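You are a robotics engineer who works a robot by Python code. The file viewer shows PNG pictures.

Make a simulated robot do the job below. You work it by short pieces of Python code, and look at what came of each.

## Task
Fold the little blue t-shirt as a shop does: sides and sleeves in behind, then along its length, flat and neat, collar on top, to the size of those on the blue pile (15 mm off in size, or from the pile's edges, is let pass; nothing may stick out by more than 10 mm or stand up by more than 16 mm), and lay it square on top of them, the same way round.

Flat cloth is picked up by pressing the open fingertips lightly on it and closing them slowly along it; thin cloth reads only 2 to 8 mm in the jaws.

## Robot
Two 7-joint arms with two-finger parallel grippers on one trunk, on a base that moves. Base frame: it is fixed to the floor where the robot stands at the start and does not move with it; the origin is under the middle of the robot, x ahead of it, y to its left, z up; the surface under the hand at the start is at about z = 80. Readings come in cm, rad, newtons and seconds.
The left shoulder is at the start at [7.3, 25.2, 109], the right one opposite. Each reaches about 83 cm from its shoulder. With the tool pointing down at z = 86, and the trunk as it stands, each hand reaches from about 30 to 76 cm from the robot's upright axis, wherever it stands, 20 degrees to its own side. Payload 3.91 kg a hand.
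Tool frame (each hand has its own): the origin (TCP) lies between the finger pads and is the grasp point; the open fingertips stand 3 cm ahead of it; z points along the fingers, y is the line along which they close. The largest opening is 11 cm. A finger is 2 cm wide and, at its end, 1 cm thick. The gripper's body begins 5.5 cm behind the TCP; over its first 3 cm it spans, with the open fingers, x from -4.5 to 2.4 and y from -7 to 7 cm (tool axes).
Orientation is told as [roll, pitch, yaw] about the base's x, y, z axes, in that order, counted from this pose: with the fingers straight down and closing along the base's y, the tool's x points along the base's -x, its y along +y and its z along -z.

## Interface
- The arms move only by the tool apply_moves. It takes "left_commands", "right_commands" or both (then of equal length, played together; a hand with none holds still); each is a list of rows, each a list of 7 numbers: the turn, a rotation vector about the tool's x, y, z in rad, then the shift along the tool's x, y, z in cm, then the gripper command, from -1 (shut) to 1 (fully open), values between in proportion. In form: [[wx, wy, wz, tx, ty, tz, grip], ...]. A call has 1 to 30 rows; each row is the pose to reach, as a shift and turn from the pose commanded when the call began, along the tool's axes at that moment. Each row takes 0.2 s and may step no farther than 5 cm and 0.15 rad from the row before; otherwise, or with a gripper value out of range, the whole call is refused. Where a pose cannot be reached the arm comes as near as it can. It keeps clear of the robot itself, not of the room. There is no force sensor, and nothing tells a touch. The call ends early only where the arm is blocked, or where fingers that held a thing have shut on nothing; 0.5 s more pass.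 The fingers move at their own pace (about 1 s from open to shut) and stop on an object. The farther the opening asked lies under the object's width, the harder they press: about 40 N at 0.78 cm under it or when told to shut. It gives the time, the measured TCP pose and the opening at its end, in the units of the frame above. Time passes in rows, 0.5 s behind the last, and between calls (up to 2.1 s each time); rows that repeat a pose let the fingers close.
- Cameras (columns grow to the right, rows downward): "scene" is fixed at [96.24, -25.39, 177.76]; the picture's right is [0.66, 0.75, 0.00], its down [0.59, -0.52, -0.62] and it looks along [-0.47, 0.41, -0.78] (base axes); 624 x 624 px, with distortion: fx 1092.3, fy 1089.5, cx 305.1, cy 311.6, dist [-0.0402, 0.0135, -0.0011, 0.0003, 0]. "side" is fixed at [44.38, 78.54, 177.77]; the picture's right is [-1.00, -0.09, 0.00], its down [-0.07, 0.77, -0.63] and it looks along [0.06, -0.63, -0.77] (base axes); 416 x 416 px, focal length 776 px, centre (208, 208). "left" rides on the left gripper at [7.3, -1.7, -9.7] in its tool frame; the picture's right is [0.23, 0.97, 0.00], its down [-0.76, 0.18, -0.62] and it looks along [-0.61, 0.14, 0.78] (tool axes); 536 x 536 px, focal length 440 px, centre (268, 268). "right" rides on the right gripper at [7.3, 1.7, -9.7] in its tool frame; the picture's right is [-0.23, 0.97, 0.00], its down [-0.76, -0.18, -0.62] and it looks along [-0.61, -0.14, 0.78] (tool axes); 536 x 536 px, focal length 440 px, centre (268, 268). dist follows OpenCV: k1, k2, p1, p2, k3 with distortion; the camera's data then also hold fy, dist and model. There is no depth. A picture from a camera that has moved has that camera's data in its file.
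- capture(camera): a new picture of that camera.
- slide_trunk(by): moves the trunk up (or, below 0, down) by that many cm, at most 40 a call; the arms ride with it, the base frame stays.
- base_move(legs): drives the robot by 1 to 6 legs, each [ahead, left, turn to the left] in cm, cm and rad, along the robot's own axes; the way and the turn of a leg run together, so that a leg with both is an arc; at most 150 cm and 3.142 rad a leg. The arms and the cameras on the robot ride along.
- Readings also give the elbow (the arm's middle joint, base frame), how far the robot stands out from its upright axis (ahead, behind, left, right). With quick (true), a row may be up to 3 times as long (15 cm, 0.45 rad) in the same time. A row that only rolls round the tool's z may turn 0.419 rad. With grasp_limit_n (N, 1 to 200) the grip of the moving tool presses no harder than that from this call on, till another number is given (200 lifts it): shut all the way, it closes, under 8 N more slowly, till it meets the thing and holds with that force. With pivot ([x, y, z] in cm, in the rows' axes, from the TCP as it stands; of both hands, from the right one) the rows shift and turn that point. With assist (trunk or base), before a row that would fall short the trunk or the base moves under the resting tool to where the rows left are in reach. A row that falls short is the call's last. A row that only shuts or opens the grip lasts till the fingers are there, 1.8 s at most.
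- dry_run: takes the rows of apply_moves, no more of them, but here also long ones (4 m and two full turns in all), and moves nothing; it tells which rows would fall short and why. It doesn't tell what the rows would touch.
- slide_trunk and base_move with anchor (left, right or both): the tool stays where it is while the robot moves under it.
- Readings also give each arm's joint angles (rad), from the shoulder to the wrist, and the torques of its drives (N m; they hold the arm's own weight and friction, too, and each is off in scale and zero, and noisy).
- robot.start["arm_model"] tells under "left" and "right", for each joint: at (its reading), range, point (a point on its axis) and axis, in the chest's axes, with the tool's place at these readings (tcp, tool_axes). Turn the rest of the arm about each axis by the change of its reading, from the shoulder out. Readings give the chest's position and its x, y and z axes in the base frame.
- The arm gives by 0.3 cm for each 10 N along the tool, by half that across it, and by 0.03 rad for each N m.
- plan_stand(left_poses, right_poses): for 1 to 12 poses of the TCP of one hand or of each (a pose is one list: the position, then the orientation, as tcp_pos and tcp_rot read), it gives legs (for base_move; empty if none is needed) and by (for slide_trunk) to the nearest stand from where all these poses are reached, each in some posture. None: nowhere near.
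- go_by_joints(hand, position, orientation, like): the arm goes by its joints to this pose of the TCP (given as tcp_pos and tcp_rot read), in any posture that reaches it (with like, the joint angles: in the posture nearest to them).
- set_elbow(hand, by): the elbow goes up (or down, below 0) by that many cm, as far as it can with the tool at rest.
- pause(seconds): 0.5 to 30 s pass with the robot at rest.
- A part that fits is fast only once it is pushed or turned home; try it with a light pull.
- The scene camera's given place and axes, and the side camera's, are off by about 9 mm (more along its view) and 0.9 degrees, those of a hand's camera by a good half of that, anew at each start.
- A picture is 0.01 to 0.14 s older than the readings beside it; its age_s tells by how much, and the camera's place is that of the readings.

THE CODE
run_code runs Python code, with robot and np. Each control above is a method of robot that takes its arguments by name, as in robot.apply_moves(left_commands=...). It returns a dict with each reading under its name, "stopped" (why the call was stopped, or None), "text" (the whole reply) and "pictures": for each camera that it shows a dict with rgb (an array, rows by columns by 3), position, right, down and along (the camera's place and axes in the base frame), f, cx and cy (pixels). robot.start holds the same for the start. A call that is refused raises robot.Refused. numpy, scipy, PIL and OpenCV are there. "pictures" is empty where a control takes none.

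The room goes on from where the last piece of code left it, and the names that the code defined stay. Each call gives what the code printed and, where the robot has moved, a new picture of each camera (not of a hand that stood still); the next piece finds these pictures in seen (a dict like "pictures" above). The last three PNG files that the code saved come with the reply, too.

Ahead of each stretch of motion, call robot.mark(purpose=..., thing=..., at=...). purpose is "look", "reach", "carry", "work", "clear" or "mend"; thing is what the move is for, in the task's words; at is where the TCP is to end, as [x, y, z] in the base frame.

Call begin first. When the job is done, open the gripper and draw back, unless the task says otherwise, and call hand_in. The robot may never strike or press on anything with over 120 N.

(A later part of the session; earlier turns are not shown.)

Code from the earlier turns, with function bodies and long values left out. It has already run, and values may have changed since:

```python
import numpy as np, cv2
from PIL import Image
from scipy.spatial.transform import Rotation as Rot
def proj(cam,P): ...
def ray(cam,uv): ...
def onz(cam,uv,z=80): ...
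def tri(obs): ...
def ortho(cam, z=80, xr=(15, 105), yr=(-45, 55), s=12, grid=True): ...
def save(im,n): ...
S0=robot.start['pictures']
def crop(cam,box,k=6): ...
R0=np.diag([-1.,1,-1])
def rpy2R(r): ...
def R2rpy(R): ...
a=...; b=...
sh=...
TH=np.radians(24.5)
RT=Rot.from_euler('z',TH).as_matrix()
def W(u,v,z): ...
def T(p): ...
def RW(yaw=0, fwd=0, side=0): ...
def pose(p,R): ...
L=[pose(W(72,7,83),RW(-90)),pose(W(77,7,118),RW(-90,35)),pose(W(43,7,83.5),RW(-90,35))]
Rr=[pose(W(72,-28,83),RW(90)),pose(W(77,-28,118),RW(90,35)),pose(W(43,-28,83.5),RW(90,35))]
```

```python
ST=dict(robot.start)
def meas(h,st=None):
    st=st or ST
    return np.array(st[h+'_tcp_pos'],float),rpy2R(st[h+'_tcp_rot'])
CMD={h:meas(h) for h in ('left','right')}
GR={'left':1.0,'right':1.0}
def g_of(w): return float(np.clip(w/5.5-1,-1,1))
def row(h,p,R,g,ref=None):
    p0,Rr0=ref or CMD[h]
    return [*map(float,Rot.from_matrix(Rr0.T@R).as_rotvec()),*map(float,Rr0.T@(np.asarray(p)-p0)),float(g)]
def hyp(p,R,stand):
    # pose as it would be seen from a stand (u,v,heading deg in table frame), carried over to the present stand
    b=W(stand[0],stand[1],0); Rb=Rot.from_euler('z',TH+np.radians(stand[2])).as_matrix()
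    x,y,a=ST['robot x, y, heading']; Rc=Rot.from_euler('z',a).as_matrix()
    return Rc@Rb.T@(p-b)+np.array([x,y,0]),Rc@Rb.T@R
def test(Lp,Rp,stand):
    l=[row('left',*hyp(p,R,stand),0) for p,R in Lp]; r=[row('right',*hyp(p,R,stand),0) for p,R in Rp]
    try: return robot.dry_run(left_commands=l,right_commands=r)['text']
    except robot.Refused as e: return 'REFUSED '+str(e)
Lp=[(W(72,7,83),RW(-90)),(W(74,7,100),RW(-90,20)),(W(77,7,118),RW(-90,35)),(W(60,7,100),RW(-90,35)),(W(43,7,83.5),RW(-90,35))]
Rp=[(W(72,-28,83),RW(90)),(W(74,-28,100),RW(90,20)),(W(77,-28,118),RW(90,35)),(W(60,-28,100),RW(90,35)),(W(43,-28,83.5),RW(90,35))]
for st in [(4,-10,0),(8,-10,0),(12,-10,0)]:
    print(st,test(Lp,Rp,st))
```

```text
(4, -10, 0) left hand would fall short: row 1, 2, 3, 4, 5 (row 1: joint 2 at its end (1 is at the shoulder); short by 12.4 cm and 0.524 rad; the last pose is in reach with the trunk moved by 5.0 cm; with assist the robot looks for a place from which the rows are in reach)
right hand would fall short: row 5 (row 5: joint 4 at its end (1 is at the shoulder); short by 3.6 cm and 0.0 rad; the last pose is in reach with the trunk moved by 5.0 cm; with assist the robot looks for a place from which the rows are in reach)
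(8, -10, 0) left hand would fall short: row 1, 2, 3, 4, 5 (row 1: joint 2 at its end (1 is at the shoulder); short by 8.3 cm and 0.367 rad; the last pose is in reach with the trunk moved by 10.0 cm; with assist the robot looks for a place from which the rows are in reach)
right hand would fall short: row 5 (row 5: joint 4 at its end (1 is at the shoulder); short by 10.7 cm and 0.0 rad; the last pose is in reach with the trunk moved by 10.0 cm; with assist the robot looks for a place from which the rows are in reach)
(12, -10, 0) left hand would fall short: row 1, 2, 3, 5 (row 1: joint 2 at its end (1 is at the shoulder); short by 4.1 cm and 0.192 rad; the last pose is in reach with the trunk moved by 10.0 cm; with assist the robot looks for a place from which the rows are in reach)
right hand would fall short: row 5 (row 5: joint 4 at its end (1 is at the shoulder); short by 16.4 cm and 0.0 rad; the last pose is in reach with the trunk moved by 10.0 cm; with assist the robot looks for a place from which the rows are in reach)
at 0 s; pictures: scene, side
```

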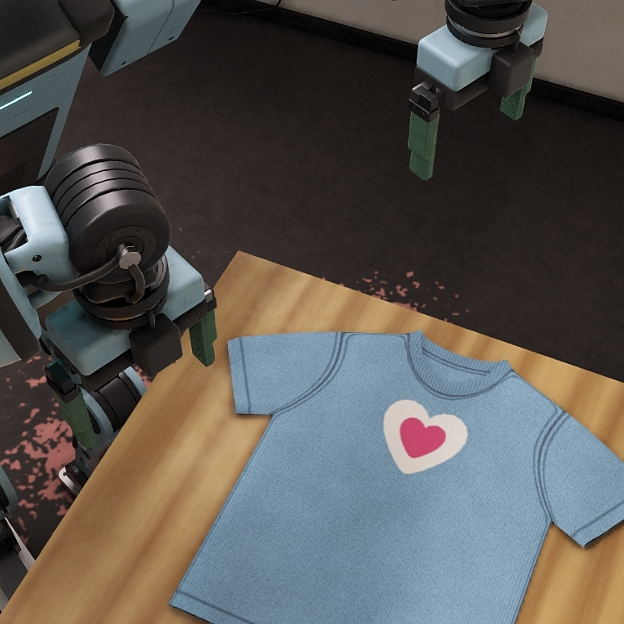

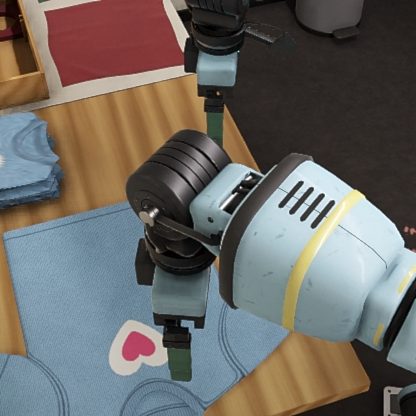

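```python
from scipy.optimize import least_squares
AM=robot.start['arm_model']
def fk(h,q):
    m=AM[h]; R=np.eye(3); t=np.zeros(3); pts=[]; axs=[]
    for i in range(7):
        a=np.array(m['axis'][i]); a=a/np.linalg.norm(a); p=np.array(m['point'][i])
        pts.append(R@p+t); axs.append(R@a)
        Ri=Rot.from_rotvec(a*(q[i]-m['at'][i])).as_matrix()
        t=R@(p-Ri@p)+t; R=R@Ri
    return R@np.array(m['tcp'])+t, R@np.array(m['tool_axes']).T, np.array(pts), np.array(axs)
def chest(st=None):
    st=st or ST
    return np.array(st['chest position']),np.array(st['chest axes']).T
def fkw(h,q,ch=None):
    c,Rc=ch or chest(); p,R,pts,axs=fk(h,q)
    return Rc@p+c,Rc@R,pts@Rc.T+c,axs@Rc.T
for h in ('left','right'):
    p,R,pts,_=fkw(h,ST[h+'_joint angles']); print(h,p.round(2),R2rpy(R).round(3),pts[3].round(1),pts[5].round(1))
def ik(h,p,R,q0,ch=None,w=0.05,margin=0.05):
    lo,hi=np.array(AM[h]['range']).T; lo=lo+margin; hi=hi-margin
    q0=np.clip(q0,lo+1e-3,hi-1e-3)
    def f(q):
        pp,RR,_,_=fkw(h,q,ch)
        return np.r_[pp-p,20*Rot.from_matrix(RR@R.T).as_rotvec(),w*(q-q0)]
    s=least_squares(f,q0,bounds=(lo,hi),max_nfev=60)
    return s.x,np.linalg.norm(s.fun[:3]),np.linalg.norm(s.fun[3:6])/20
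def chest_at(stand,dz=0,bow=0.5318,cx=5.68):
    b=W(stand[0],stand[1],0); Rb=Rot.from_euler('z',TH+np.radians(stand[2])).as_matrix()
    return b+Rb@np.array([cx,0,110+dz]), Rb@Rot.from_euler('y',bow).as_matrix()
qn={'left':np.array([2.1,0.5,-1.3,1.2,1.5,-1.4,0.]),'right':np.array([2.1,0.5,-1.3,1.2,1.5,-1.4,0.])}
for st,dz in [((8,-10,0),0),((8,-10,0),10),((10,-10,0),12)]:
    print(st,dz)
    for h,PP in (('left',Lp),('right',Rp)):
        q=qn[h]
        for p,R in PP:
            q,e,er=ik(h,p,R,q,chest_at(st,dz)); print(h,q.round(2),round(e,1),round(er,2),T(fkw(h,q,chest_at(st,dz))[2][3]).round(0))
```

```text
left [ 49.92  34.94 110.19] [-0.005  0.008  0.002] [ 22.3  48.5 127.6] [ 50.1  35.  129.2]
right [ 49.92  -2.16 105.51] [ 0.009 -0.003  0.005] [ 38.7 -30.6 119.1] [ 49.9  -2.3 124.5]
(8, -10, 0) 0
left [ 1.95  0.39 -1.52  1.11  1.45 -1.5  -0.85] 0.0 0.0 [ 47.  25. 104.]
left [ 2.19  0.49 -1.44  1.36  1.34 -1.53 -0.71] 0.0 0.0 [ 46.  28. 112.]
left [ 2.45  0.4  -1.37  1.15  1.31 -1.56 -0.84] 0.0 0.0 [ 45.  25. 120.]
left [ 2.19  0.78 -1.45  2.17  1.12 -1.57 -0.21] 0.0 0.0 [ 41.  37. 111.]
left [ 1.41  0.66 -1.33  2.46  0.52 -1.96 -0.05] 4.2 0.15 [37. 33. 92.]
right [ 1.95  0.41 -1.52  1.12  1.45 -1.5  -0.86] 0.0 0.0 [ 47. -46. 104.]
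right [ 2.19  0.52 -1.43  1.37  1.35 -1.53 -0.72] 0.0 0.0 [ 46. -49. 112.]
right [ 2.44  0.42 -1.36  1.16  1.31 -1.56 -0.85] 0.0 0.0 [ 45. -46. 120.]
right [ 2.18  0.81 -1.44  2.18  1.13 -1.56 -0.23] 0.0 0.0 [ 40. -57. 111.]
right [ 2.35  0.51 -2.26  2.46  0.83 -1.38  0.57] 4.5 0.15 [ 45. -50. 114.]
(8, -10, 0) 10
left [ 1.81  0.32 -1.57  0.95  1.39 -1.34 -0.92] 0.0 0.0 [ 47.  23. 110.]
left [ 2.03  0.51 -1.49  1.4   1.23 -1.38 -0.66] 0.0 0.0 [ 46.  29. 117.]
left [ 2.28  0.49 -1.4   1.37  1.21 -1.45 -0.7 ] 0.0 0.0 [ 46.  28. 125.]
left [ 1.97  0.79 -1.53  2.19  0.86 -1.48 -0.15] 0.0 0.0 [ 41.  37. 116.]
left [ 1.51  0.81 -1.87  2.46  0.15 -1.6   0.21] 0.0 0.0 [ 36.  37. 104.]
right [ 1.81  0.34 -1.57  0.96  1.39 -1.34 -0.93] 0.0 0.0 [ 46. -43. 110.]
right [ 2.03  0.54 -1.49  1.41  1.23 -1.38 -0.68] 0.0 0.0 [ 45. -50. 117.]
right [ 2.28  0.51 -1.4   1.38  1.21 -1.45 -0.72] 0.0 0.0 [ 45. -49. 125.]
right [ 1.96  0.82 -1.53  2.19  0.86 -1.46 -0.17] 0.0 0.0 [ 40. -58. 116.]
right [ 1.53  0.84 -1.89  2.46  0.14 -1.57  0.21] 0.1 0.0 [ 35. -58. 105.]
(10, -10, 0) 12
left [ 1.78  0.36 -1.59  1.05  1.37 -1.3  -0.85] 0.0 0.0 [ 48.  24. 111.]
left [ 2.    0.55 -1.51  1.5   1.2  -1.37 -0.59] 0.0 0.0 [ 47.  30. 118.]
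left [ 2.25  0.55 -1.41  1.5   1.19 -1.45 -0.63] 0.0 0.0 [ 47.  30. 126.]
left [ 1.92  0.8  -1.56  2.25  0.79 -1.49 -0.1 ] 0.0 0.0 [ 42.  37. 117.]
left [ 1.45  0.79 -1.92  2.44  0.06 -1.61  0.24] 0.0 0.0 [ 37.  37. 105.]
right [ 1.78  0.38 -1.59  1.06  1.37 -1.3  -0.86] 0.0 0.0 [ 48. -45. 111.]
right [ 2.    0.58 -1.51  1.51  1.2  -1.36 -0.61] 0.0 0.0 [ 47. -51. 118.]
right [ 2.25  0.57 -1.41  1.51  1.19 -1.45 -0.64] 0.0 0.0 [ 47. -51. 126.]
right [ 1.92  0.84 -1.56  2.25  0.79 -1.47 -0.12] 0.0 0.0 [ 42. -58. 117.]
right [ 1.44  0.84 -1.91  2.45  0.04 -1.58  0.23] 0.0 0.0 [ 36. -58. 105.]
at 0 s; pictures: none, as the robot has not moved
```

```python
def upd(r,sync=True):
    global ST
    for k,v in r.items():
        if k not in('pictures','text','stopped'): ST[k]=v
    if sync:
        for h in ('left','right'): CMD[h]=meas(h)
    if r.get('stopped'): print('STOPPED:',r['stopped'])
    return r
robot.mark(purpose='reach',thing='blue t-shirt',at=[49.9,-2.1,113.5])
r=upd(robot.slide_trunk(by=8)); print(r['text'])
```

```text
time: 1.6
left_tcp_pos: [49.94, 34.9, 118.04]
left_tcp_rot: [-0.007, 0.01, 0.0]
left_grip_width: 10.99
left_joint angles: [-0.185, 2.389, 0.668, 1.557, 2.239, -1.504, 0.461]
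left_joint torques: [20.05, 6.44, 4.99, -4.39, 0.08, -0.09, 0.05]
left_elbow: [21.39, 46.59, 137.5]
right_tcp_pos: [49.97, -2.15, 113.37]
right_tcp_rot: [0.009, 0.003, 0.004]
right_grip_width: 10.99
right_joint angles: [1.984, 0.161, -1.122, 1.428, 1.524, -2.012, 1.258]
right_joint torques: [18.82, -0.92, 5.43, 2.55, 0.3, -0.57, -0.14]
right_elbow: [38.6, -27.8, 119.19]
trunk travel left (down, up): [-43.4, 8.0]
robot x, y, heading: [-0.14, 0.2, 0.0]
stands out: [55.0, 28.0, 55.0, 35.0]
chest position: [3.57, 0.03, 118.2]
chest axes: [[0.9212, -0.0001, -0.3892], [0.0001, 1.0, -0.0001], [0.3892, 0.0001, 0.9212]]
at 2 s; pictures: scene, right, left, side
```

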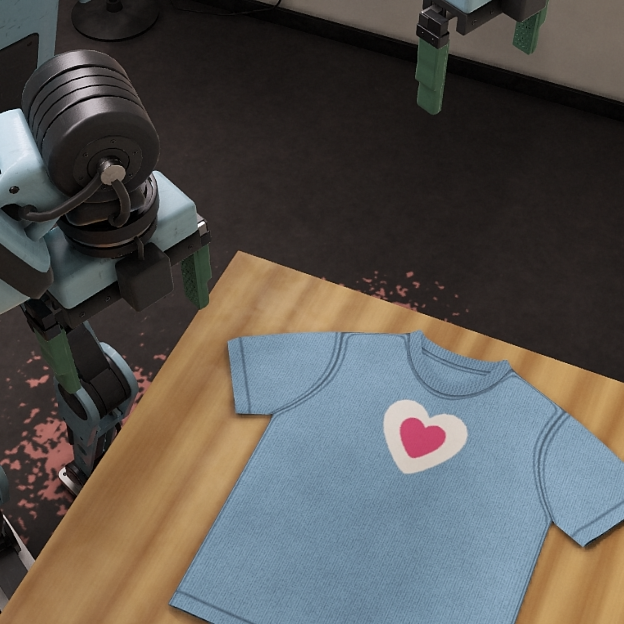

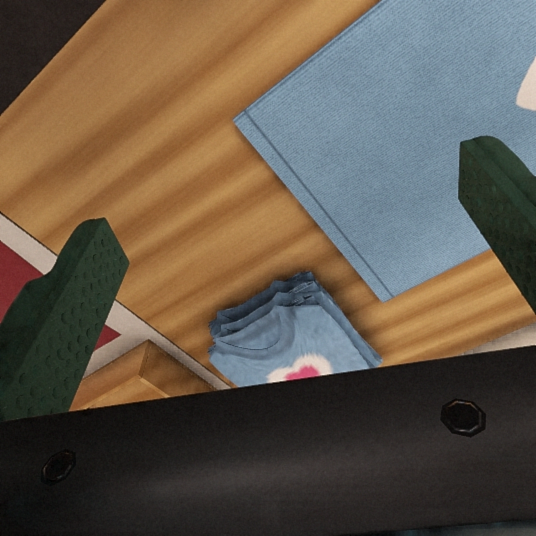

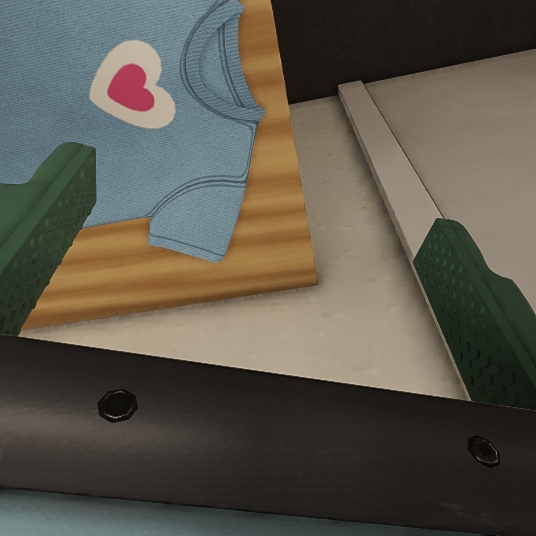

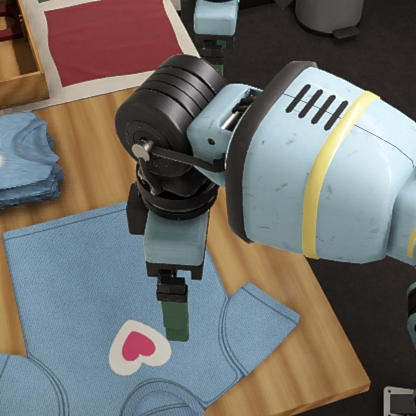

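```python
S1=dict(seen)
def chest_at(stand,dz=8.2,bow=0.3997,cx=3.71):
    b=W(stand[0],stand[1],0); Rb=Rot.from_euler('z',TH+np.radians(stand[2])).as_matrix()
    return b+Rb@np.array([cx,0,110+dz]), Rb@Rot.from_euler('y',bow).as_matrix()
def chk(st,Lp,Rp,q0=None):
    print(st)
    for h,PP in (('left',Lp),('right',Rp)):
        q=(q0 or qn)[h]
        for p,R in PP:
            q,e,er=ik(h,p,R,q,chest_at(st)); print(' ',h,T(p).round(0),q.round(2),round(e,1),round(er,2),T(fkw(h,q,chest_at(st))[2][3]).round(0))
for st in [(8,-10,0),(10,-10,0)]:
    chk(st,Lp+[(W(74,-2,83),RW(-90)),(W(68,-8,83),RW(0))],Rp+[(W(66,-28,83),RW(90)),(W(36,-8,83),RW(0))])
```

```text
(8, -10, 0)
  left [72.  7. 83.] [ 1.71  0.26 -1.56  0.83  1.42 -1.36 -0.99] 0.0 0.0 [ 45.  21. 109.]
  left [ 74.   7. 100.] [ 1.93  0.47 -1.5   1.3   1.27 -1.38 -0.72] 0.0 0.0 [ 45.  28. 117.]
  left [ 77.   7. 118.] [ 2.18  0.44 -1.42  1.24  1.24 -1.44 -0.77] 0.0 0.0 [ 44.  27. 124.]
  left [ 60.   7. 100.] [ 1.88  0.77 -1.53  2.12  0.91 -1.46 -0.19] 0.0 0.0 [ 39.  36. 115.]
  left [43.  7. 84.] [ 1.44  0.81 -1.84  2.45  0.23 -1.58  0.19] 0.0 0.0 [ 35.  37. 104.]
  left [74. -2. 83.] [ 1.69 -0.18 -1.27  0.19  1.17 -1.36 -1.2 ] 0.2 0.01 [ 45.   6. 109.]
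  left [68. -8. 83.] [ 1.69 -0.35 -1.3   0.08  1.19 -1.41  0.44] 1.6 0.08 [ 43.   1. 110.]
  right [ 72. -28.  83.] [ 1.71  0.29 -1.56  0.84  1.43 -1.36 -1.  ] 0.0 0.0 [ 45. -42. 109.]
  right [ 74. -28. 100.] [ 1.93  0.49 -1.49  1.31  1.27 -1.38 -0.74] 0.0 0.0 [ 44. -48. 117.]
  right [ 77. -28. 118.] [ 2.18  0.46 -1.41  1.25  1.24 -1.43 -0.79] 0.0 0.0 [ 44. -47. 124.]
  right [ 60. -28. 100.] [ 1.88  0.8  -1.53  2.13  0.91 -1.44 -0.21] 0.0 0.0 [ 39. -57. 115.]
  right [ 43. -28.  84.] [ 1.43  0.85 -1.83  2.46  0.22 -1.56  0.17] 0.0 0.0 [ 34. -58. 104.]
  right [ 66. -28.  83.] [ 1.54  0.46 -1.32  1.27  1.19 -1.51 -0.8 ] 0.0 0.0 [ 42. -47. 105.]
  right [36. -8. 83.] [ 1.1   0.15 -1.34  2.05  0.78 -1.96  1.63] 0.0 0.0 [ 36. -37.  92.]
(10, -10, 0)
  left [72.  7. 83.] [ 1.71  0.34 -1.59  1.    1.42 -1.35 -0.89] 0.0 0.0 [ 47.  23. 109.]
  left [ 74.   7. 100.] [ 1.94  0.52 -1.51  1.41  1.27 -1.39 -0.66] 0.0 0.0 [ 46.  29. 117.]
  left [ 77.   7. 118.] [ 2.19  0.49 -1.42  1.35  1.24 -1.46 -0.71] 0.0 0.0 [ 46.  28. 125.]
  left [ 60.   7. 100.] [ 1.89  0.79 -1.54  2.19  0.91 -1.48 -0.14] 0.0 0.0 [ 41.  37. 116.]
  left [43.  7. 84.] [ 0.97  0.8  -1.4   2.46  0.09 -1.68 -0.11] 0.9 0.02 [30. 37. 97.]
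  left [74. -2. 83.] [ 1.53 -0.05 -0.92  0.61  0.79 -1.54 -1.06] 0.0 0.0 [ 46.  11. 105.]
  left [68. -8. 83.] [ 1.28 -0.14 -0.63  0.97  0.4  -1.78  0.61] 0.0 0.0 [42.  9. 98.]
  right [ 72. -28.  83.] [ 1.71  0.36 -1.59  1.01  1.42 -1.35 -0.9 ] 0.0 0.0 [ 47. -44. 109.]
  right [ 74. -28. 100.] [ 1.94  0.54 -1.51  1.42  1.27 -1.39 -0.67] 0.0 0.0 [ 46. -50. 117.]
  right [ 77. -28. 118.] [ 2.19  0.51 -1.42  1.36  1.25 -1.45 -0.73] 0.0 0.0 [ 45. -49. 124.]
  right [ 60. -28. 100.] [ 1.89  0.82 -1.54  2.2   0.91 -1.47 -0.16] 0.0 0.0 [ 40. -58. 115.]
  right [ 43. -28.  84.] [ 1.65  0.75 -2.11  2.46  0.25 -1.56  0.39] 1.2 0.02 [ 40. -56. 108.]
  right [ 66. -28.  83.] [ 1.64  0.52 -1.52  1.38  1.31 -1.41 -0.7 ] 0.0 0.0 [ 44. -49. 108.]
  right [36. -8. 83.] [ 1.1   0.15 -1.39  2.09  0.79 -1.96  1.7 ] 0.0 0.0 [ 38. -37.  92.]
at 2 s; pictures: none, as the robot has not moved
```

```python
def leg_to(stand):
    x,y,a=ST['robot x, y, heading']; b=W(stand[0],stand[1],0); th=TH+np.radians(stand[2])-a
    d=Rot.from_euler('z',-a-th/2).apply([b[0]-x,b[1]-y,0])/np.sinc(th/2/np.pi)
    return [float(d[0]),float(d[1]),float(th)]
def where():
    x,y,a=ST['robot x, y, heading']; print('stand',T([x,y,0])[:2].round(1),round(np.degrees(a-TH),1))
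    for h in ('left','right'):
        p,R=meas(h); print(h,T(p).round(2),'cmd',T(CMD[h][0]).round(2),'z-axis',(RT.T@R[:,2]).round(2),'w',ST[h+'_grip_width'],'q',ST[h+'_joint angles'],'tq',ST[h+'_joint torques'])
lg=leg_to((9,-10,0)); print(lg)
robot.mark(purpose='reach',thing='blue t-shirt',at=list(W(59,-12,113.4)))
r=upd(robot.base_move(legs=[lg])); where(); print(ST['stands out'])
```

```text
[11.09557333392909, -8.149811577144556, 0.4276056667386107]
stand [  8.7 -10.2] 0.0
left [ 58.85  24.61 118.18] cmd [ 58.85  24.61 118.18] z-axis [-0.01 -0.01 -1.  ] w 10.99 q [-0.185, 2.389, 0.668, 1.555, 2.239, -1.504, 0.461] tq [19.64, 7.18, 4.45, -5.0, 0.13, -0.16, -0.03]
right [ 58.86 -12.45 113.47] cmd [ 58.86 -12.45 113.47] z-axis [-0.    0.01 -1.  ] w 10.99 q [1.988, 0.161, -1.122, 1.428, 1.525, -2.011, 1.26] tq [18.66, -0.1, 5.58, 2.68, 0.2, -0.52, -0.12]
[55.0, 28.0, 55.0, 35.0]
at 4 s; pictures: scene, right, left, side
```

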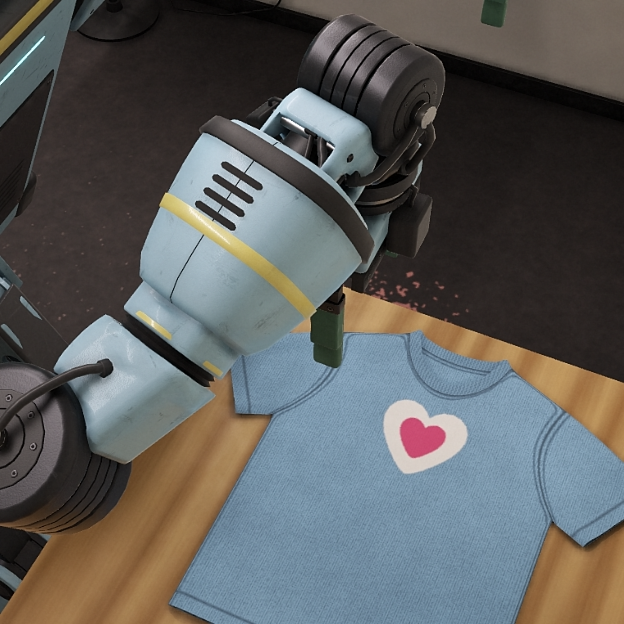

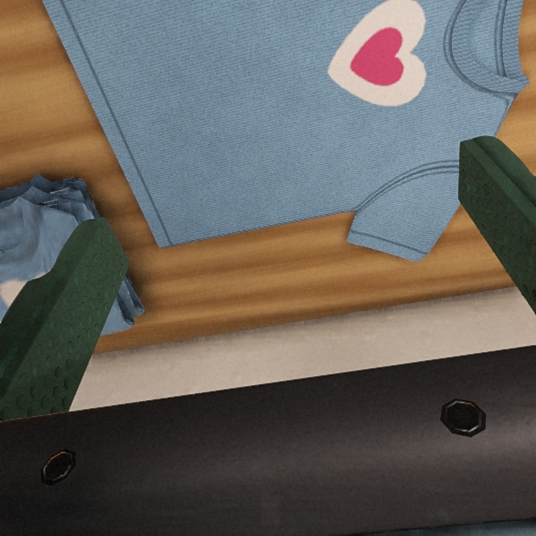

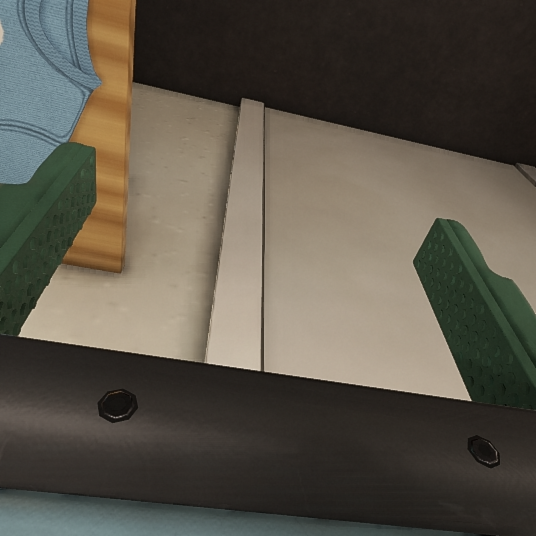

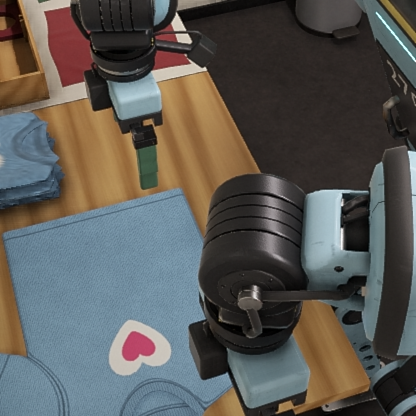

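```python
S2=dict(seen)
from scipy.spatial.transform import Slerp
from scipy.interpolate import PchipInterpolator
def hand_cam(h,p,R):
    c=S2[h]; p0,Rr0=HC0[h]
    M=R@Rr0.T
    return dict(position=p+M@(c['position']-p0),right=M@c['right'],down=M@c['down'],along=M@c['along'],f=c['f'],cx=c['cx'],cy=c['cy'])
HC0={h:meas(h) for h in ('left','right')}
def path(h,wps,n,ease=True,ts=None):
    # wps: list of (p,R,width); returns n poses, smooth through the waypoints
    P=np.array([CMD[h][0]]+[w[0] for w in wps]); RR=Rot.from_matrix([CMD[h][1]]+[w[1] for w in wps]); G=np.array([GR[h]]+[g_of(w[2]) for w in wps])
    if ts is None:
        d=np.maximum(np.linalg.norm(np.diff(P,axis=0),axis=1),25*(RR[:-1].inv()*RR[1:]).magnitude())+1e-3
        t=np.r_[0,np.cumsum(d)]/d.sum()
    else: t=np.r_[0,ts]
    s=np.arange(1,n+1)/n
    if ease: s=0.5*s+0.5*(3*s**2-2*s**3)
    s=np.clip(s,0,1); t[-1]=1
    pp=PchipInterpolator(t,P)(s) if len(t)>2 else P[0]+s[:,None]*(P[1]-P[0])
    return list(zip(pp,Slerp(t,RR)(s).as_matrix(),np.interp(s,t,G)))
def play(left=None,right=None,dry=False,sync=False,**kw):
    a={}
    for h,pl in (('left',left),('right',right)):
        if pl: a[h+'_commands']=[row(h,*x) for x in pl]
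    if dry:
        t=robot.dry_run(**a)['text']; print(t); return t
    r=robot.apply_moves(**a,**kw); upd(r,sync=False)
    for h,pl in (('left',left),('right',right)):
        if pl:
            CMD[h]=(np.array(pl[-1][0]),np.array(pl[-1][1])); GR[h]=float(pl[-1][2])
            if sync or r.get('stopped'): CMD[h]=meas(h)
    if 'short' in r['text']: print(r['text'][:400])
    return r
p,R=W(64,-34,107),RW(-10)
c=hand_cam('right',p,R)
print(proj(c,np.array([W(u,v,z) for u in (69,90) for v in (-34,-52) for z in (80,85)])).round(0))
pl=path('right',[(p,R,11)],8)
play(right=pl,dry=True)
```

```text
[[292. 104.]
 [295. 127.]
 [111. 182.]
 [ 94. 210.]
 [361. 282.]
 [370. 314.]
 [216. 327.]
 [211. 360.]]
every row is in reach
at 4 s; pictures: scene, side
```

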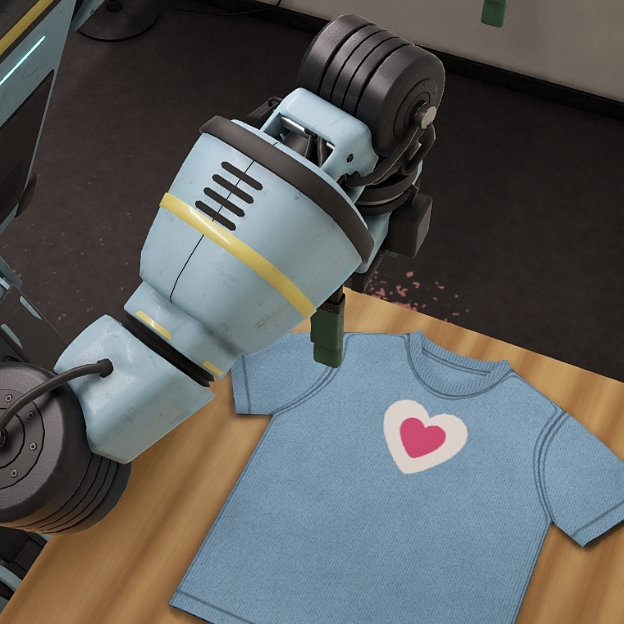

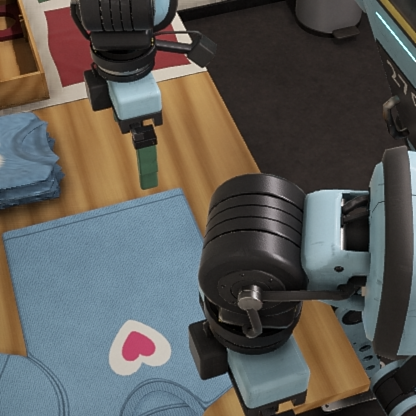

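```python
p,R=W(65,-37,107),RW(-10)
robot.mark(purpose='look',thing='blue pile',at=list(p))
r=play(right=path('right',[(p,R,11)],9)); where()
```

```text
stand [  8.7 -10.3] 0.0
left [ 58.81  24.65 118.21] cmd [ 58.85  24.61 118.18] z-axis [-0.01 -0.01 -1.  ] w 10.99 q [-0.182, 2.389, 0.67, 1.555, 2.239, -1.508, 0.461] tq [19.2, 7.68, 4.74, -4.78, 0.05, -0.08, -0.05]
right [ 64.96 -36.99 107.05] cmd [ 65. -37. 107.] z-axis [ 0.  0. -1.] w 10.99 q [2.065, 0.733, -1.452, 1.477, 1.627, -1.752, 0.929] tq [18.78, -1.18, 5.12, 2.17, 0.08, -0.57, 0.03]
at 6 s; pictures: scene, right, side
```

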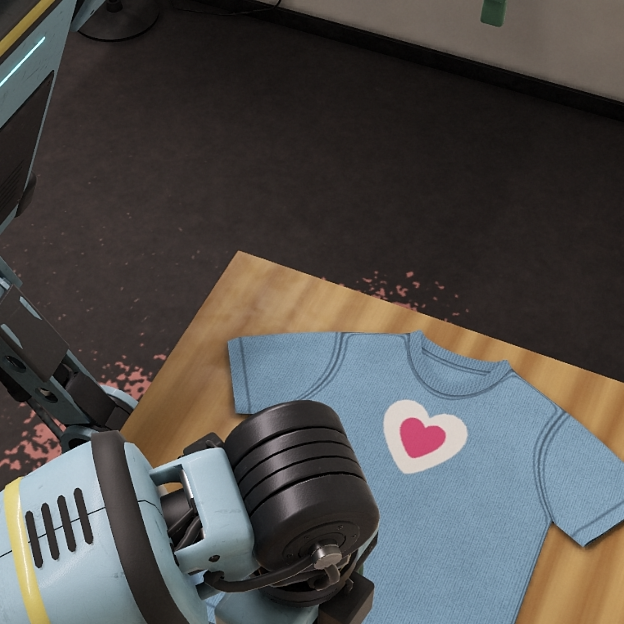

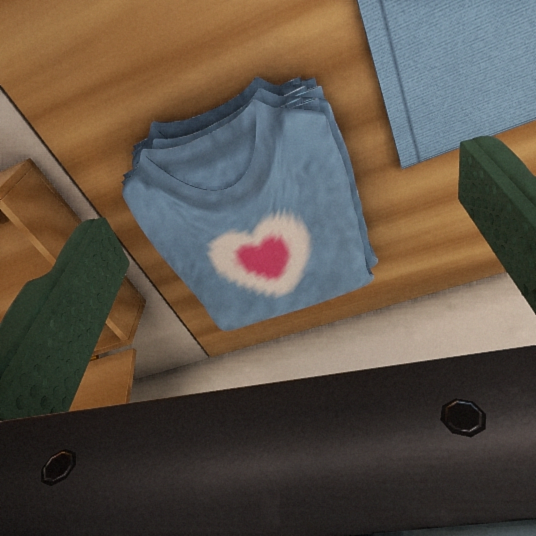

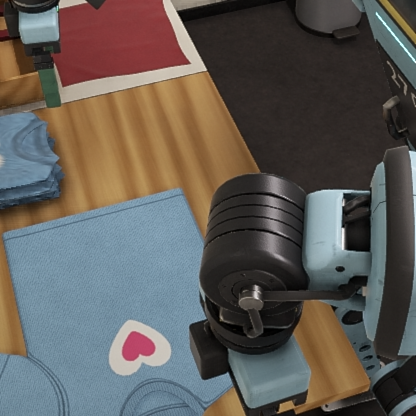

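```python
S3=dict(seen)
def zoom(cam,box,k=5,step=10):
    im=crop(cam,box,k).copy(); ov=im.copy()
    for x in range((box[0]//step+1)*step,box[2],step):
        cv2.line(ov,((x-box[0])*k,0),((x-box[0])*k,im.shape[0]),(255,255,255),1)
    for y in range((box[1]//step+1)*step,box[3],step):
        cv2.line(ov,(0,(y-box[1])*k),(im.shape[1],(y-box[1])*k),(255,255,255),1)
    im=cv2.addWeighted(im,.85,ov,.15,0)
    for x in range((box[0]//(2*step)+1)*2*step,box[2],2*step): cv2.putText(im,str(x),((x-box[0])*k+2,12),0,.45,(255,255,0),1)
    for y in range((box[1]//(2*step)+1)*2*step,box[3],2*step): cv2.putText(im,str(y),(2,(y-box[1])*k-2),0,.45,(255,255,0),1)
    return im
save(zoom(S3['right'],(110,60,420,350),4),'z1.png')
save(zoom(S1['right'],(195,255,405,400),6),'z2.png')
save(zoom(S2['right'],(0,160,180,350),6),'z3.png')
```

```text
at 6 s; pictures: z1.png, z2.png, z3.png
```

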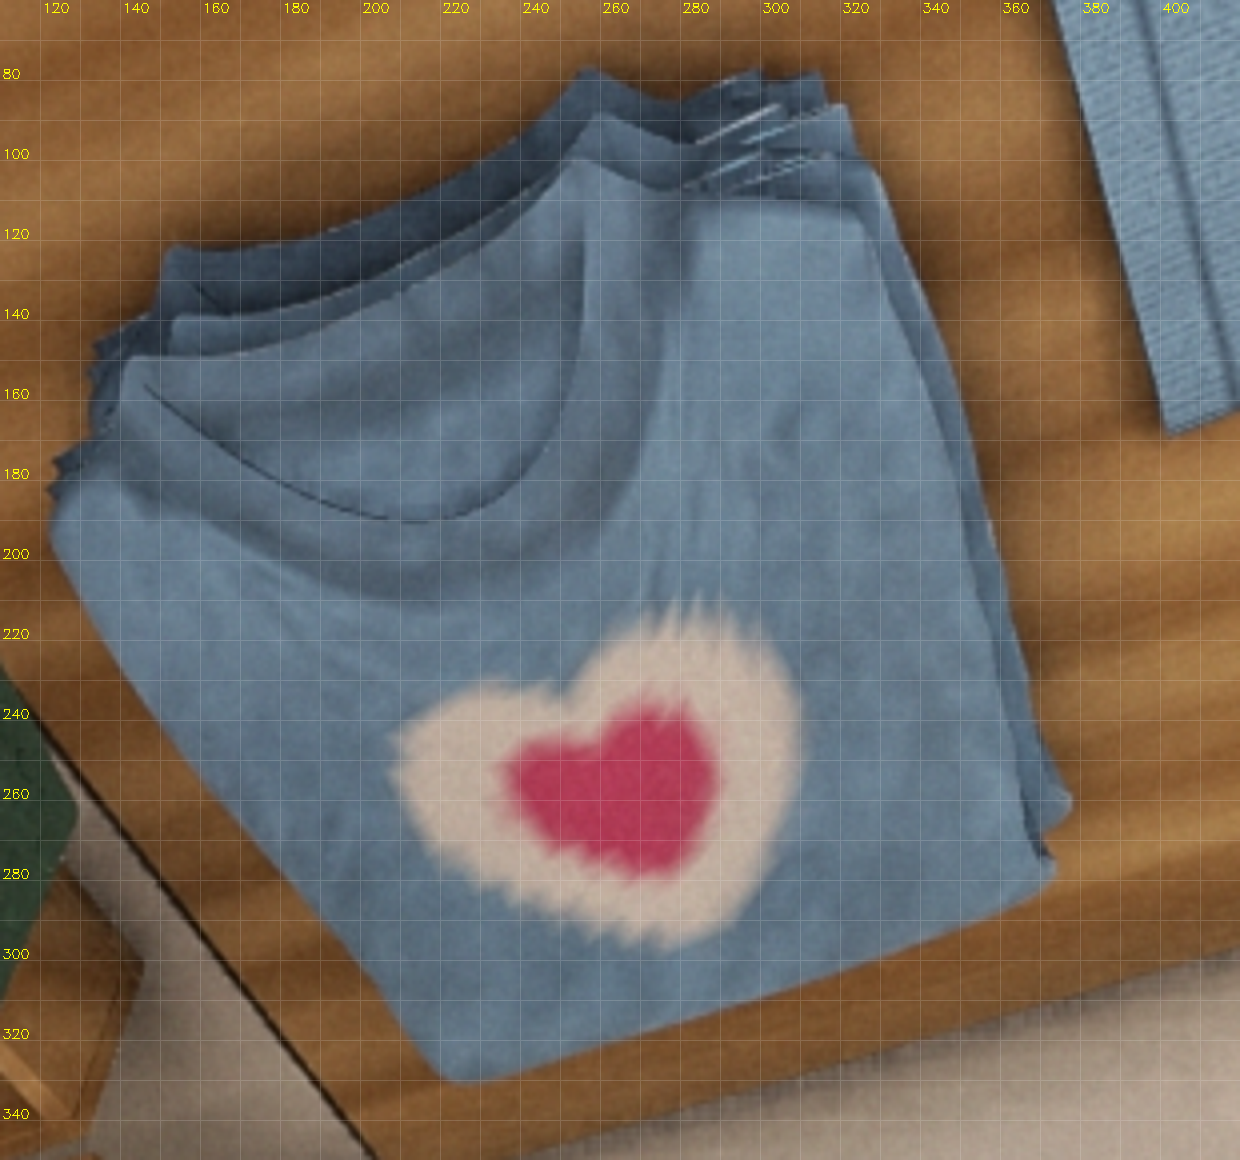

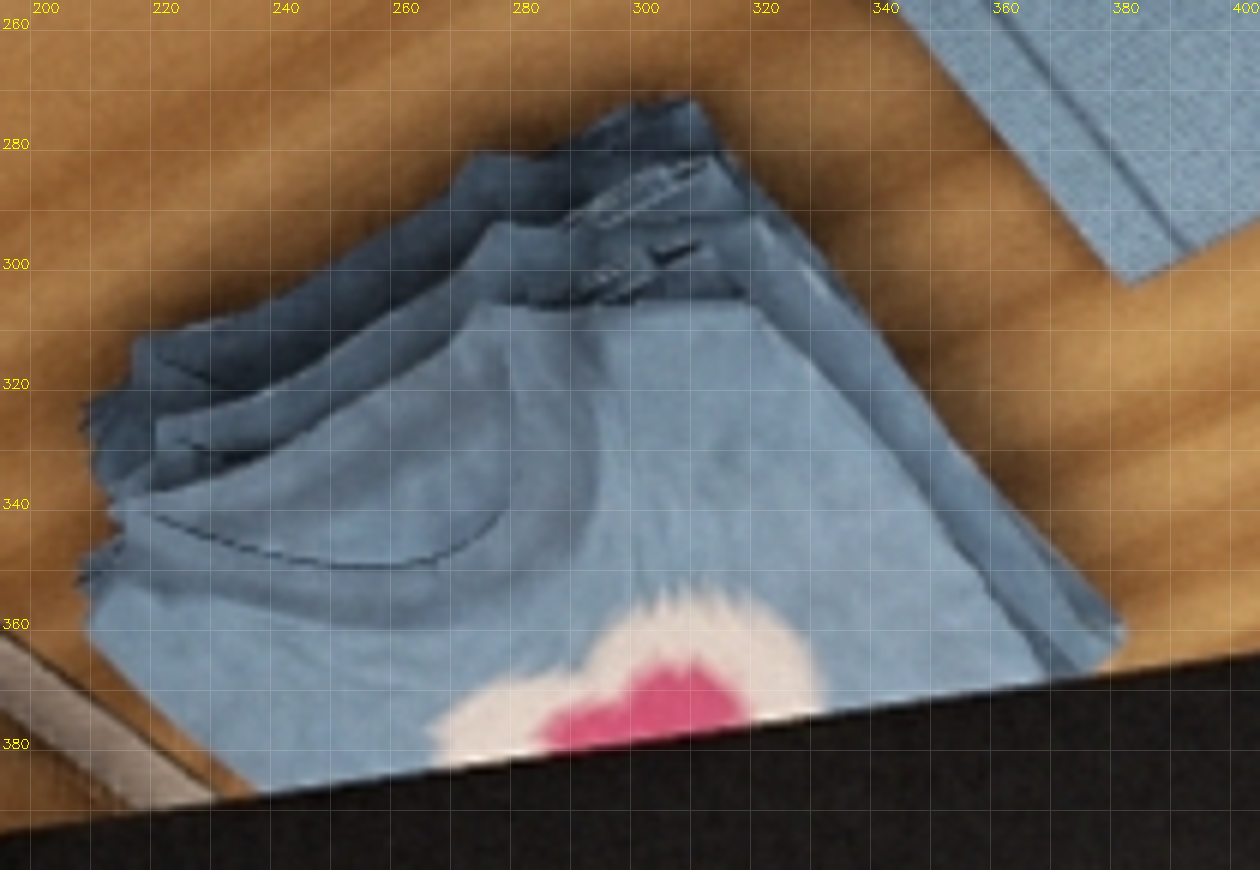

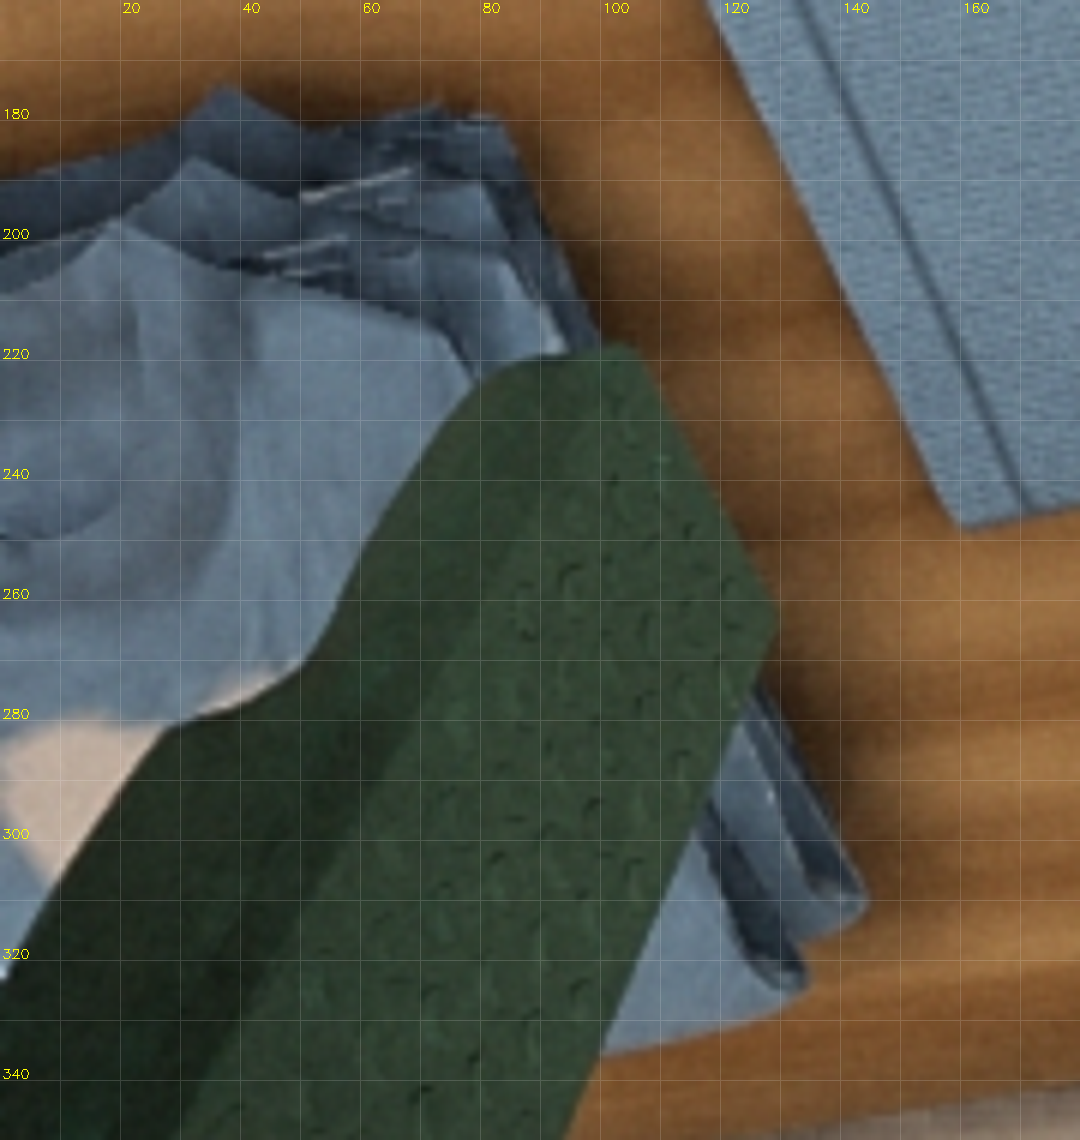

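```python
V={'sc':('scene',S0['scene']),'sd':('side',S0['side']),'r0':('right',S0['right']),'r1':('right',S1['right']),'r2':('right',S2['right']),'r3':('right',S3['right']),
   'l0':('left',S0['left']),'l1':('left',S1['left']),'l2':('left',S2['left'])}
OBS={'HN':dict(sc=(169.3,604.5),r0=(227,154),r1=(233,120),sd=(181,188.5)),
'HF':dict(r0=(396,348.5),r1=(383,303),r2=(159.5,248.5),r3=(401.5,169),sd=(3,233)),
'HT':dict(sc=(405,473.5),sd=(128,320),r2=(328,72),l1=(89,92)),
'AF':dict(sc=(551.5,521),l0=(136,253),sd=(26.5,355.5),r2=(355,211),l1=(149,218)),
'CF':dict(sc=(507,360.5),l0=(265,139.5),r2=(529,82),l1=(265,117),l2=(102,82)),
'CN':dict(sc=(420,330.5),l0=(240.5,22),l1=(243,7)),
'SFB':dict(sc=(583,547),l0=(135,282),l1=(149,243),r2=(347,240)),
'SFT':dict(l0=(214,301),l1=(221,263),r2=(419,262)),
'TFL':dict(l0=(323,323),l1=(317,284),l2=(121,272)),
'TNL':dict(sc=(238.5,250.5),sd=(370,386)),
'SNT':dict(sc=(228,341),sd=(300,317)),'SNB':dict(sc=(235.5,413.5),sd=(248,282)),
'PCL':dict(r3=(253.5,98.5),r1=(275,305),r2=(20,197),sd=(59,158)),
'PCR':dict(r3=(142.5,149),r1=(216,338),sd=(47.5,122.5)),
'PSL':dict(r3=(325,113),r1=(320,306),r2=(74,216),sd=(45,187)),
'PSR':dict(r3=(122,195),r1=(209,360),sd=(32,112)),
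'PFL':dict(r3=(373.5,277),r2=(134,324)),
'PC2':dict(r3=(260,88),r1=(278,292),r2=(32,186)),
'PC3':dict(r3=(257,77),r1=(275,280.5),r2=(37.5,174)),
'PH3':dict(r3=(315,78),r1=(310,271.5),r2=(83,180))}
FLAT={'HN':.3,'HF':.3,'HT':.3,'AF':.3,'CF':.3,'CN':.3,'SFB':.4,'SFT':.4,'TFL':0,'TNL':0,'SNT':.4,'SNB':.4}
def adj(cam,e):
    M=np.array([cam['right'],cam['down'],cam['along']]).T
    M2=M@Rot.from_rotvec(e[3:]).as_matrix()
    c=dict(cam); c['position']=cam['position']+M@e[:3]; c['right'],c['down'],c['along']=M2.T
    return c
def bundle(V,OBS,FLAT,zprior=(80,1.0)):
    cams=['scene','side','right','left']; vs=list(V); ps=list(OBS)
    P0=np.array([tri([(V[v][1],uv) for v,uv in OBS[p].items()])[0] for p in ps])
    def unpack(x): return x[:24].reshape(4,6),x[24:24+6*len(vs)].reshape(-1,6),x[24+6*len(vs):-1].reshape(-1,3),x[-1]
    def f(x,show=False):
        E,D,P,z0=unpack(x); res=[]
        C={v:adj(adj(V[v][1],E[cams.index(V[v][0])]),D[i]) for i,v in enumerate(vs)}
        for j,p in enumerate(ps):
            rr={v:proj(C[v],P[j])-np.array(uv) for v,uv in OBS[p].items()}
            res+=list(rr.values())
            if p in FLAT: res.append([(P[j,2]-z0-FLAT[p])/.15])
            if show: print(p,T(P[j]).round(2),{v:round(float(np.linalg.norm(e)),1) for v,e in rr.items()})
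        res.append((E[:2]/np.array([.6,.6,.9,.011,.011,.011])).ravel()); res.append((E[2:]/np.array([.35,.35,.45,.006,.006,.006])).ravel())
        for i,v in enumerate(vs): res.append(D[i]/(np.array([.15,.15,.15,.003,.003,.003]) if V[v][0] in('left','right') else 1e-4))
        res.append([(z0-zprior[0])/zprior[1]])
        return np.concatenate(res)
    s=least_squares(f,np.r_[np.zeros(24+6*len(vs)),P0.ravel(),80],loss='soft_l1',x_scale='jac')
    f(s.x,True); E,D,P,z0=unpack(s.x); print('z0',z0); print(E.round(3))
    return dict(zip(cams,E)),dict(zip(vs,D)),dict(zip(ps,P)),z0
EC,DV,PT,z0=bundle(V,OBS,FLAT)
```

```text
HN [ 48.41 -30.54  80.67] {'sc': 0.3, 'r0': 0.2, 'r1': 0.3, 'sd': 0.3}
HF [ 78.4  -30.66  80.71] {'r0': 0.1, 'r1': 0.3, 'r2': 0.1, 'r3': 0.7, 'sd': 1.4}
HT [63.45 -8.47 80.7 ] {'sc': 0.6, 'sd': 0.8, 'r2': 0.3, 'l1': 5.3}
AF [78.62 -7.59 80.65] {'sc': 0.3, 'l0': 0.6, 'sd': 0.4, 'r2': 0.8, 'l1': 0.8}
CF [68.55  9.27 80.7 ] {'sc': 0.9, 'l0': 0.7, 'r2': 0.5, 'l1': 4.9, 'l2': 0.5}
CN [58.6   9.25 80.74] {'sc': 0.7, 'l0': 0.5, 'l1': 0.4}
SFB [82.24 -9.05 80.78] {'sc': 0.7, 'l0': 1.6, 'l1': 0.5, 'r2': 0.6}
SFT [87.33 -0.88 80.72] {'l0': 0.6, 'l1': 1.8, 'r2': 0.8}
TFL [93.97 11.69 80.36] {'l0': 0.2, 'l1': 0.5, 'l2': 0.6}
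TNL [34.59 12.14 80.27] {'sc': 0.6, 'sd': 0.8}
SNT [39.63 -0.81 80.81] {'sc': 0.3, 'sd': 0.4}
SNB [44.64 -9.04 80.83] {'sc': 0.3, 'sd': 0.5}
PCL [ 66.6  -39.29  85.42] {'r3': 0.5, 'r1': 0.0, 'r2': 0.8, 'sd': 0.6}
PCR [ 66.64 -48.39  85.37] {'r3': 0.3, 'r1': 0.4, 'sd': 0.6}
PSL [ 69.69 -35.17  85.44] {'r3': 3.4, 'r1': 1.4, 'r2': 0.9, 'sd': 6.6}
PSR [ 69.1  -51.86  85.53] {'r3': 0.9, 'r1': 0.6, 'sd': 2.1}
PFL [ 85.56 -35.93  85.11] {'r3': 0.2, 'r2': 0.2}
PC2 [ 66.61 -38.87  83.44] {'r3': 0.1, 'r1': 0.2, 'r2': 0.1}
PC3 [ 66.31 -39.02  81.41] {'r3': 0.1, 'r1': 0.4, 'r2': 0.4}
PH3 [ 68.23 -35.08  80.86] {'r3': 0.7, 'r1': 0.4, 'r2': 0.6}
z0 80.37774770036914
[[ 0.006  0.044  0.027 -0.002  0.     0.003]
 [ 0.3   -0.469  0.229  0.017 -0.001 -0.006]
 [-0.299 -0.14   0.577  0.002 -0.009 -0.002]
 [ 0.168  0.25  -0.092 -0.005  0.003  0.002]]
at 6 s; pictures: none, as the robot has not moved
```

```python
def cal(name,cam): return adj(cam,EC[name])
def top(cam,z=80.6,ur=(30,95),vr=(-45,20),s=16,st=5,grid=True):
    H=int((ur[1]-ur[0])*s); Wd=int((vr[1]-vr[0])*s)
    U=ur[1]-(np.arange(H)+.5)/s; Vv=vr[1]-(np.arange(Wd)+.5)/s
    P=np.stack([np.repeat(U[:,None],Wd,1),np.repeat(Vv[None],H,0),np.full((H,Wd),z)],-1)@RT.T
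    uv=proj(cam,P).astype(np.float32)
    im=np.ascontiguousarray(cv2.remap(cam['rgb'],uv[...,0]-.5,uv[...,1]-.5,cv2.INTER_CUBIC))
    if grid:
        ov=im.copy()
        for x in range(int(np.ceil(ur[0]/st)*st),int(ur[1])+1,st): r=int((ur[1]-x)*s); cv2.line(ov,(0,r),(Wd,r),(255,255,255),1)
        for y in range(int(np.ceil(vr[0]/st)*st),int(vr[1])+1,st): c=int((vr[1]-y)*s); cv2.line(ov,(c,0),(c,H),(255,255,255),1)
        im=cv2.addWeighted(im,.75,ov,.25,0)
        for x in range(int(np.ceil(ur[0]/st)*st),int(ur[1])+1,st): cv2.putText(im,str(x),(2,int((ur[1]-x)*s)-2),0,.42,(255,255,0),1)
        for y in range(int(np.ceil(vr[0]/st)*st),int(vr[1])+1,st): cv2.putText(im,str(y),(int((vr[1]-y)*s)+2,12),0,.42,(255,255,0),1)
    return im
save(top(adj(cal('right',S3['right']),DV['r3']),85.3,(62,92),(-58,-28),36,1),'o1.png')
save(top(cal('scene',S0['scene']),80.7,(30,95),(-40,20),18),'o2.png')
save(top(adj(cal('right',S2['right']),DV['r2']),80.7,(55,95),(-40,20),20),'o3.png')
```

```text
at 6 s; pictures: o1.png, o2.png, o3.png
```

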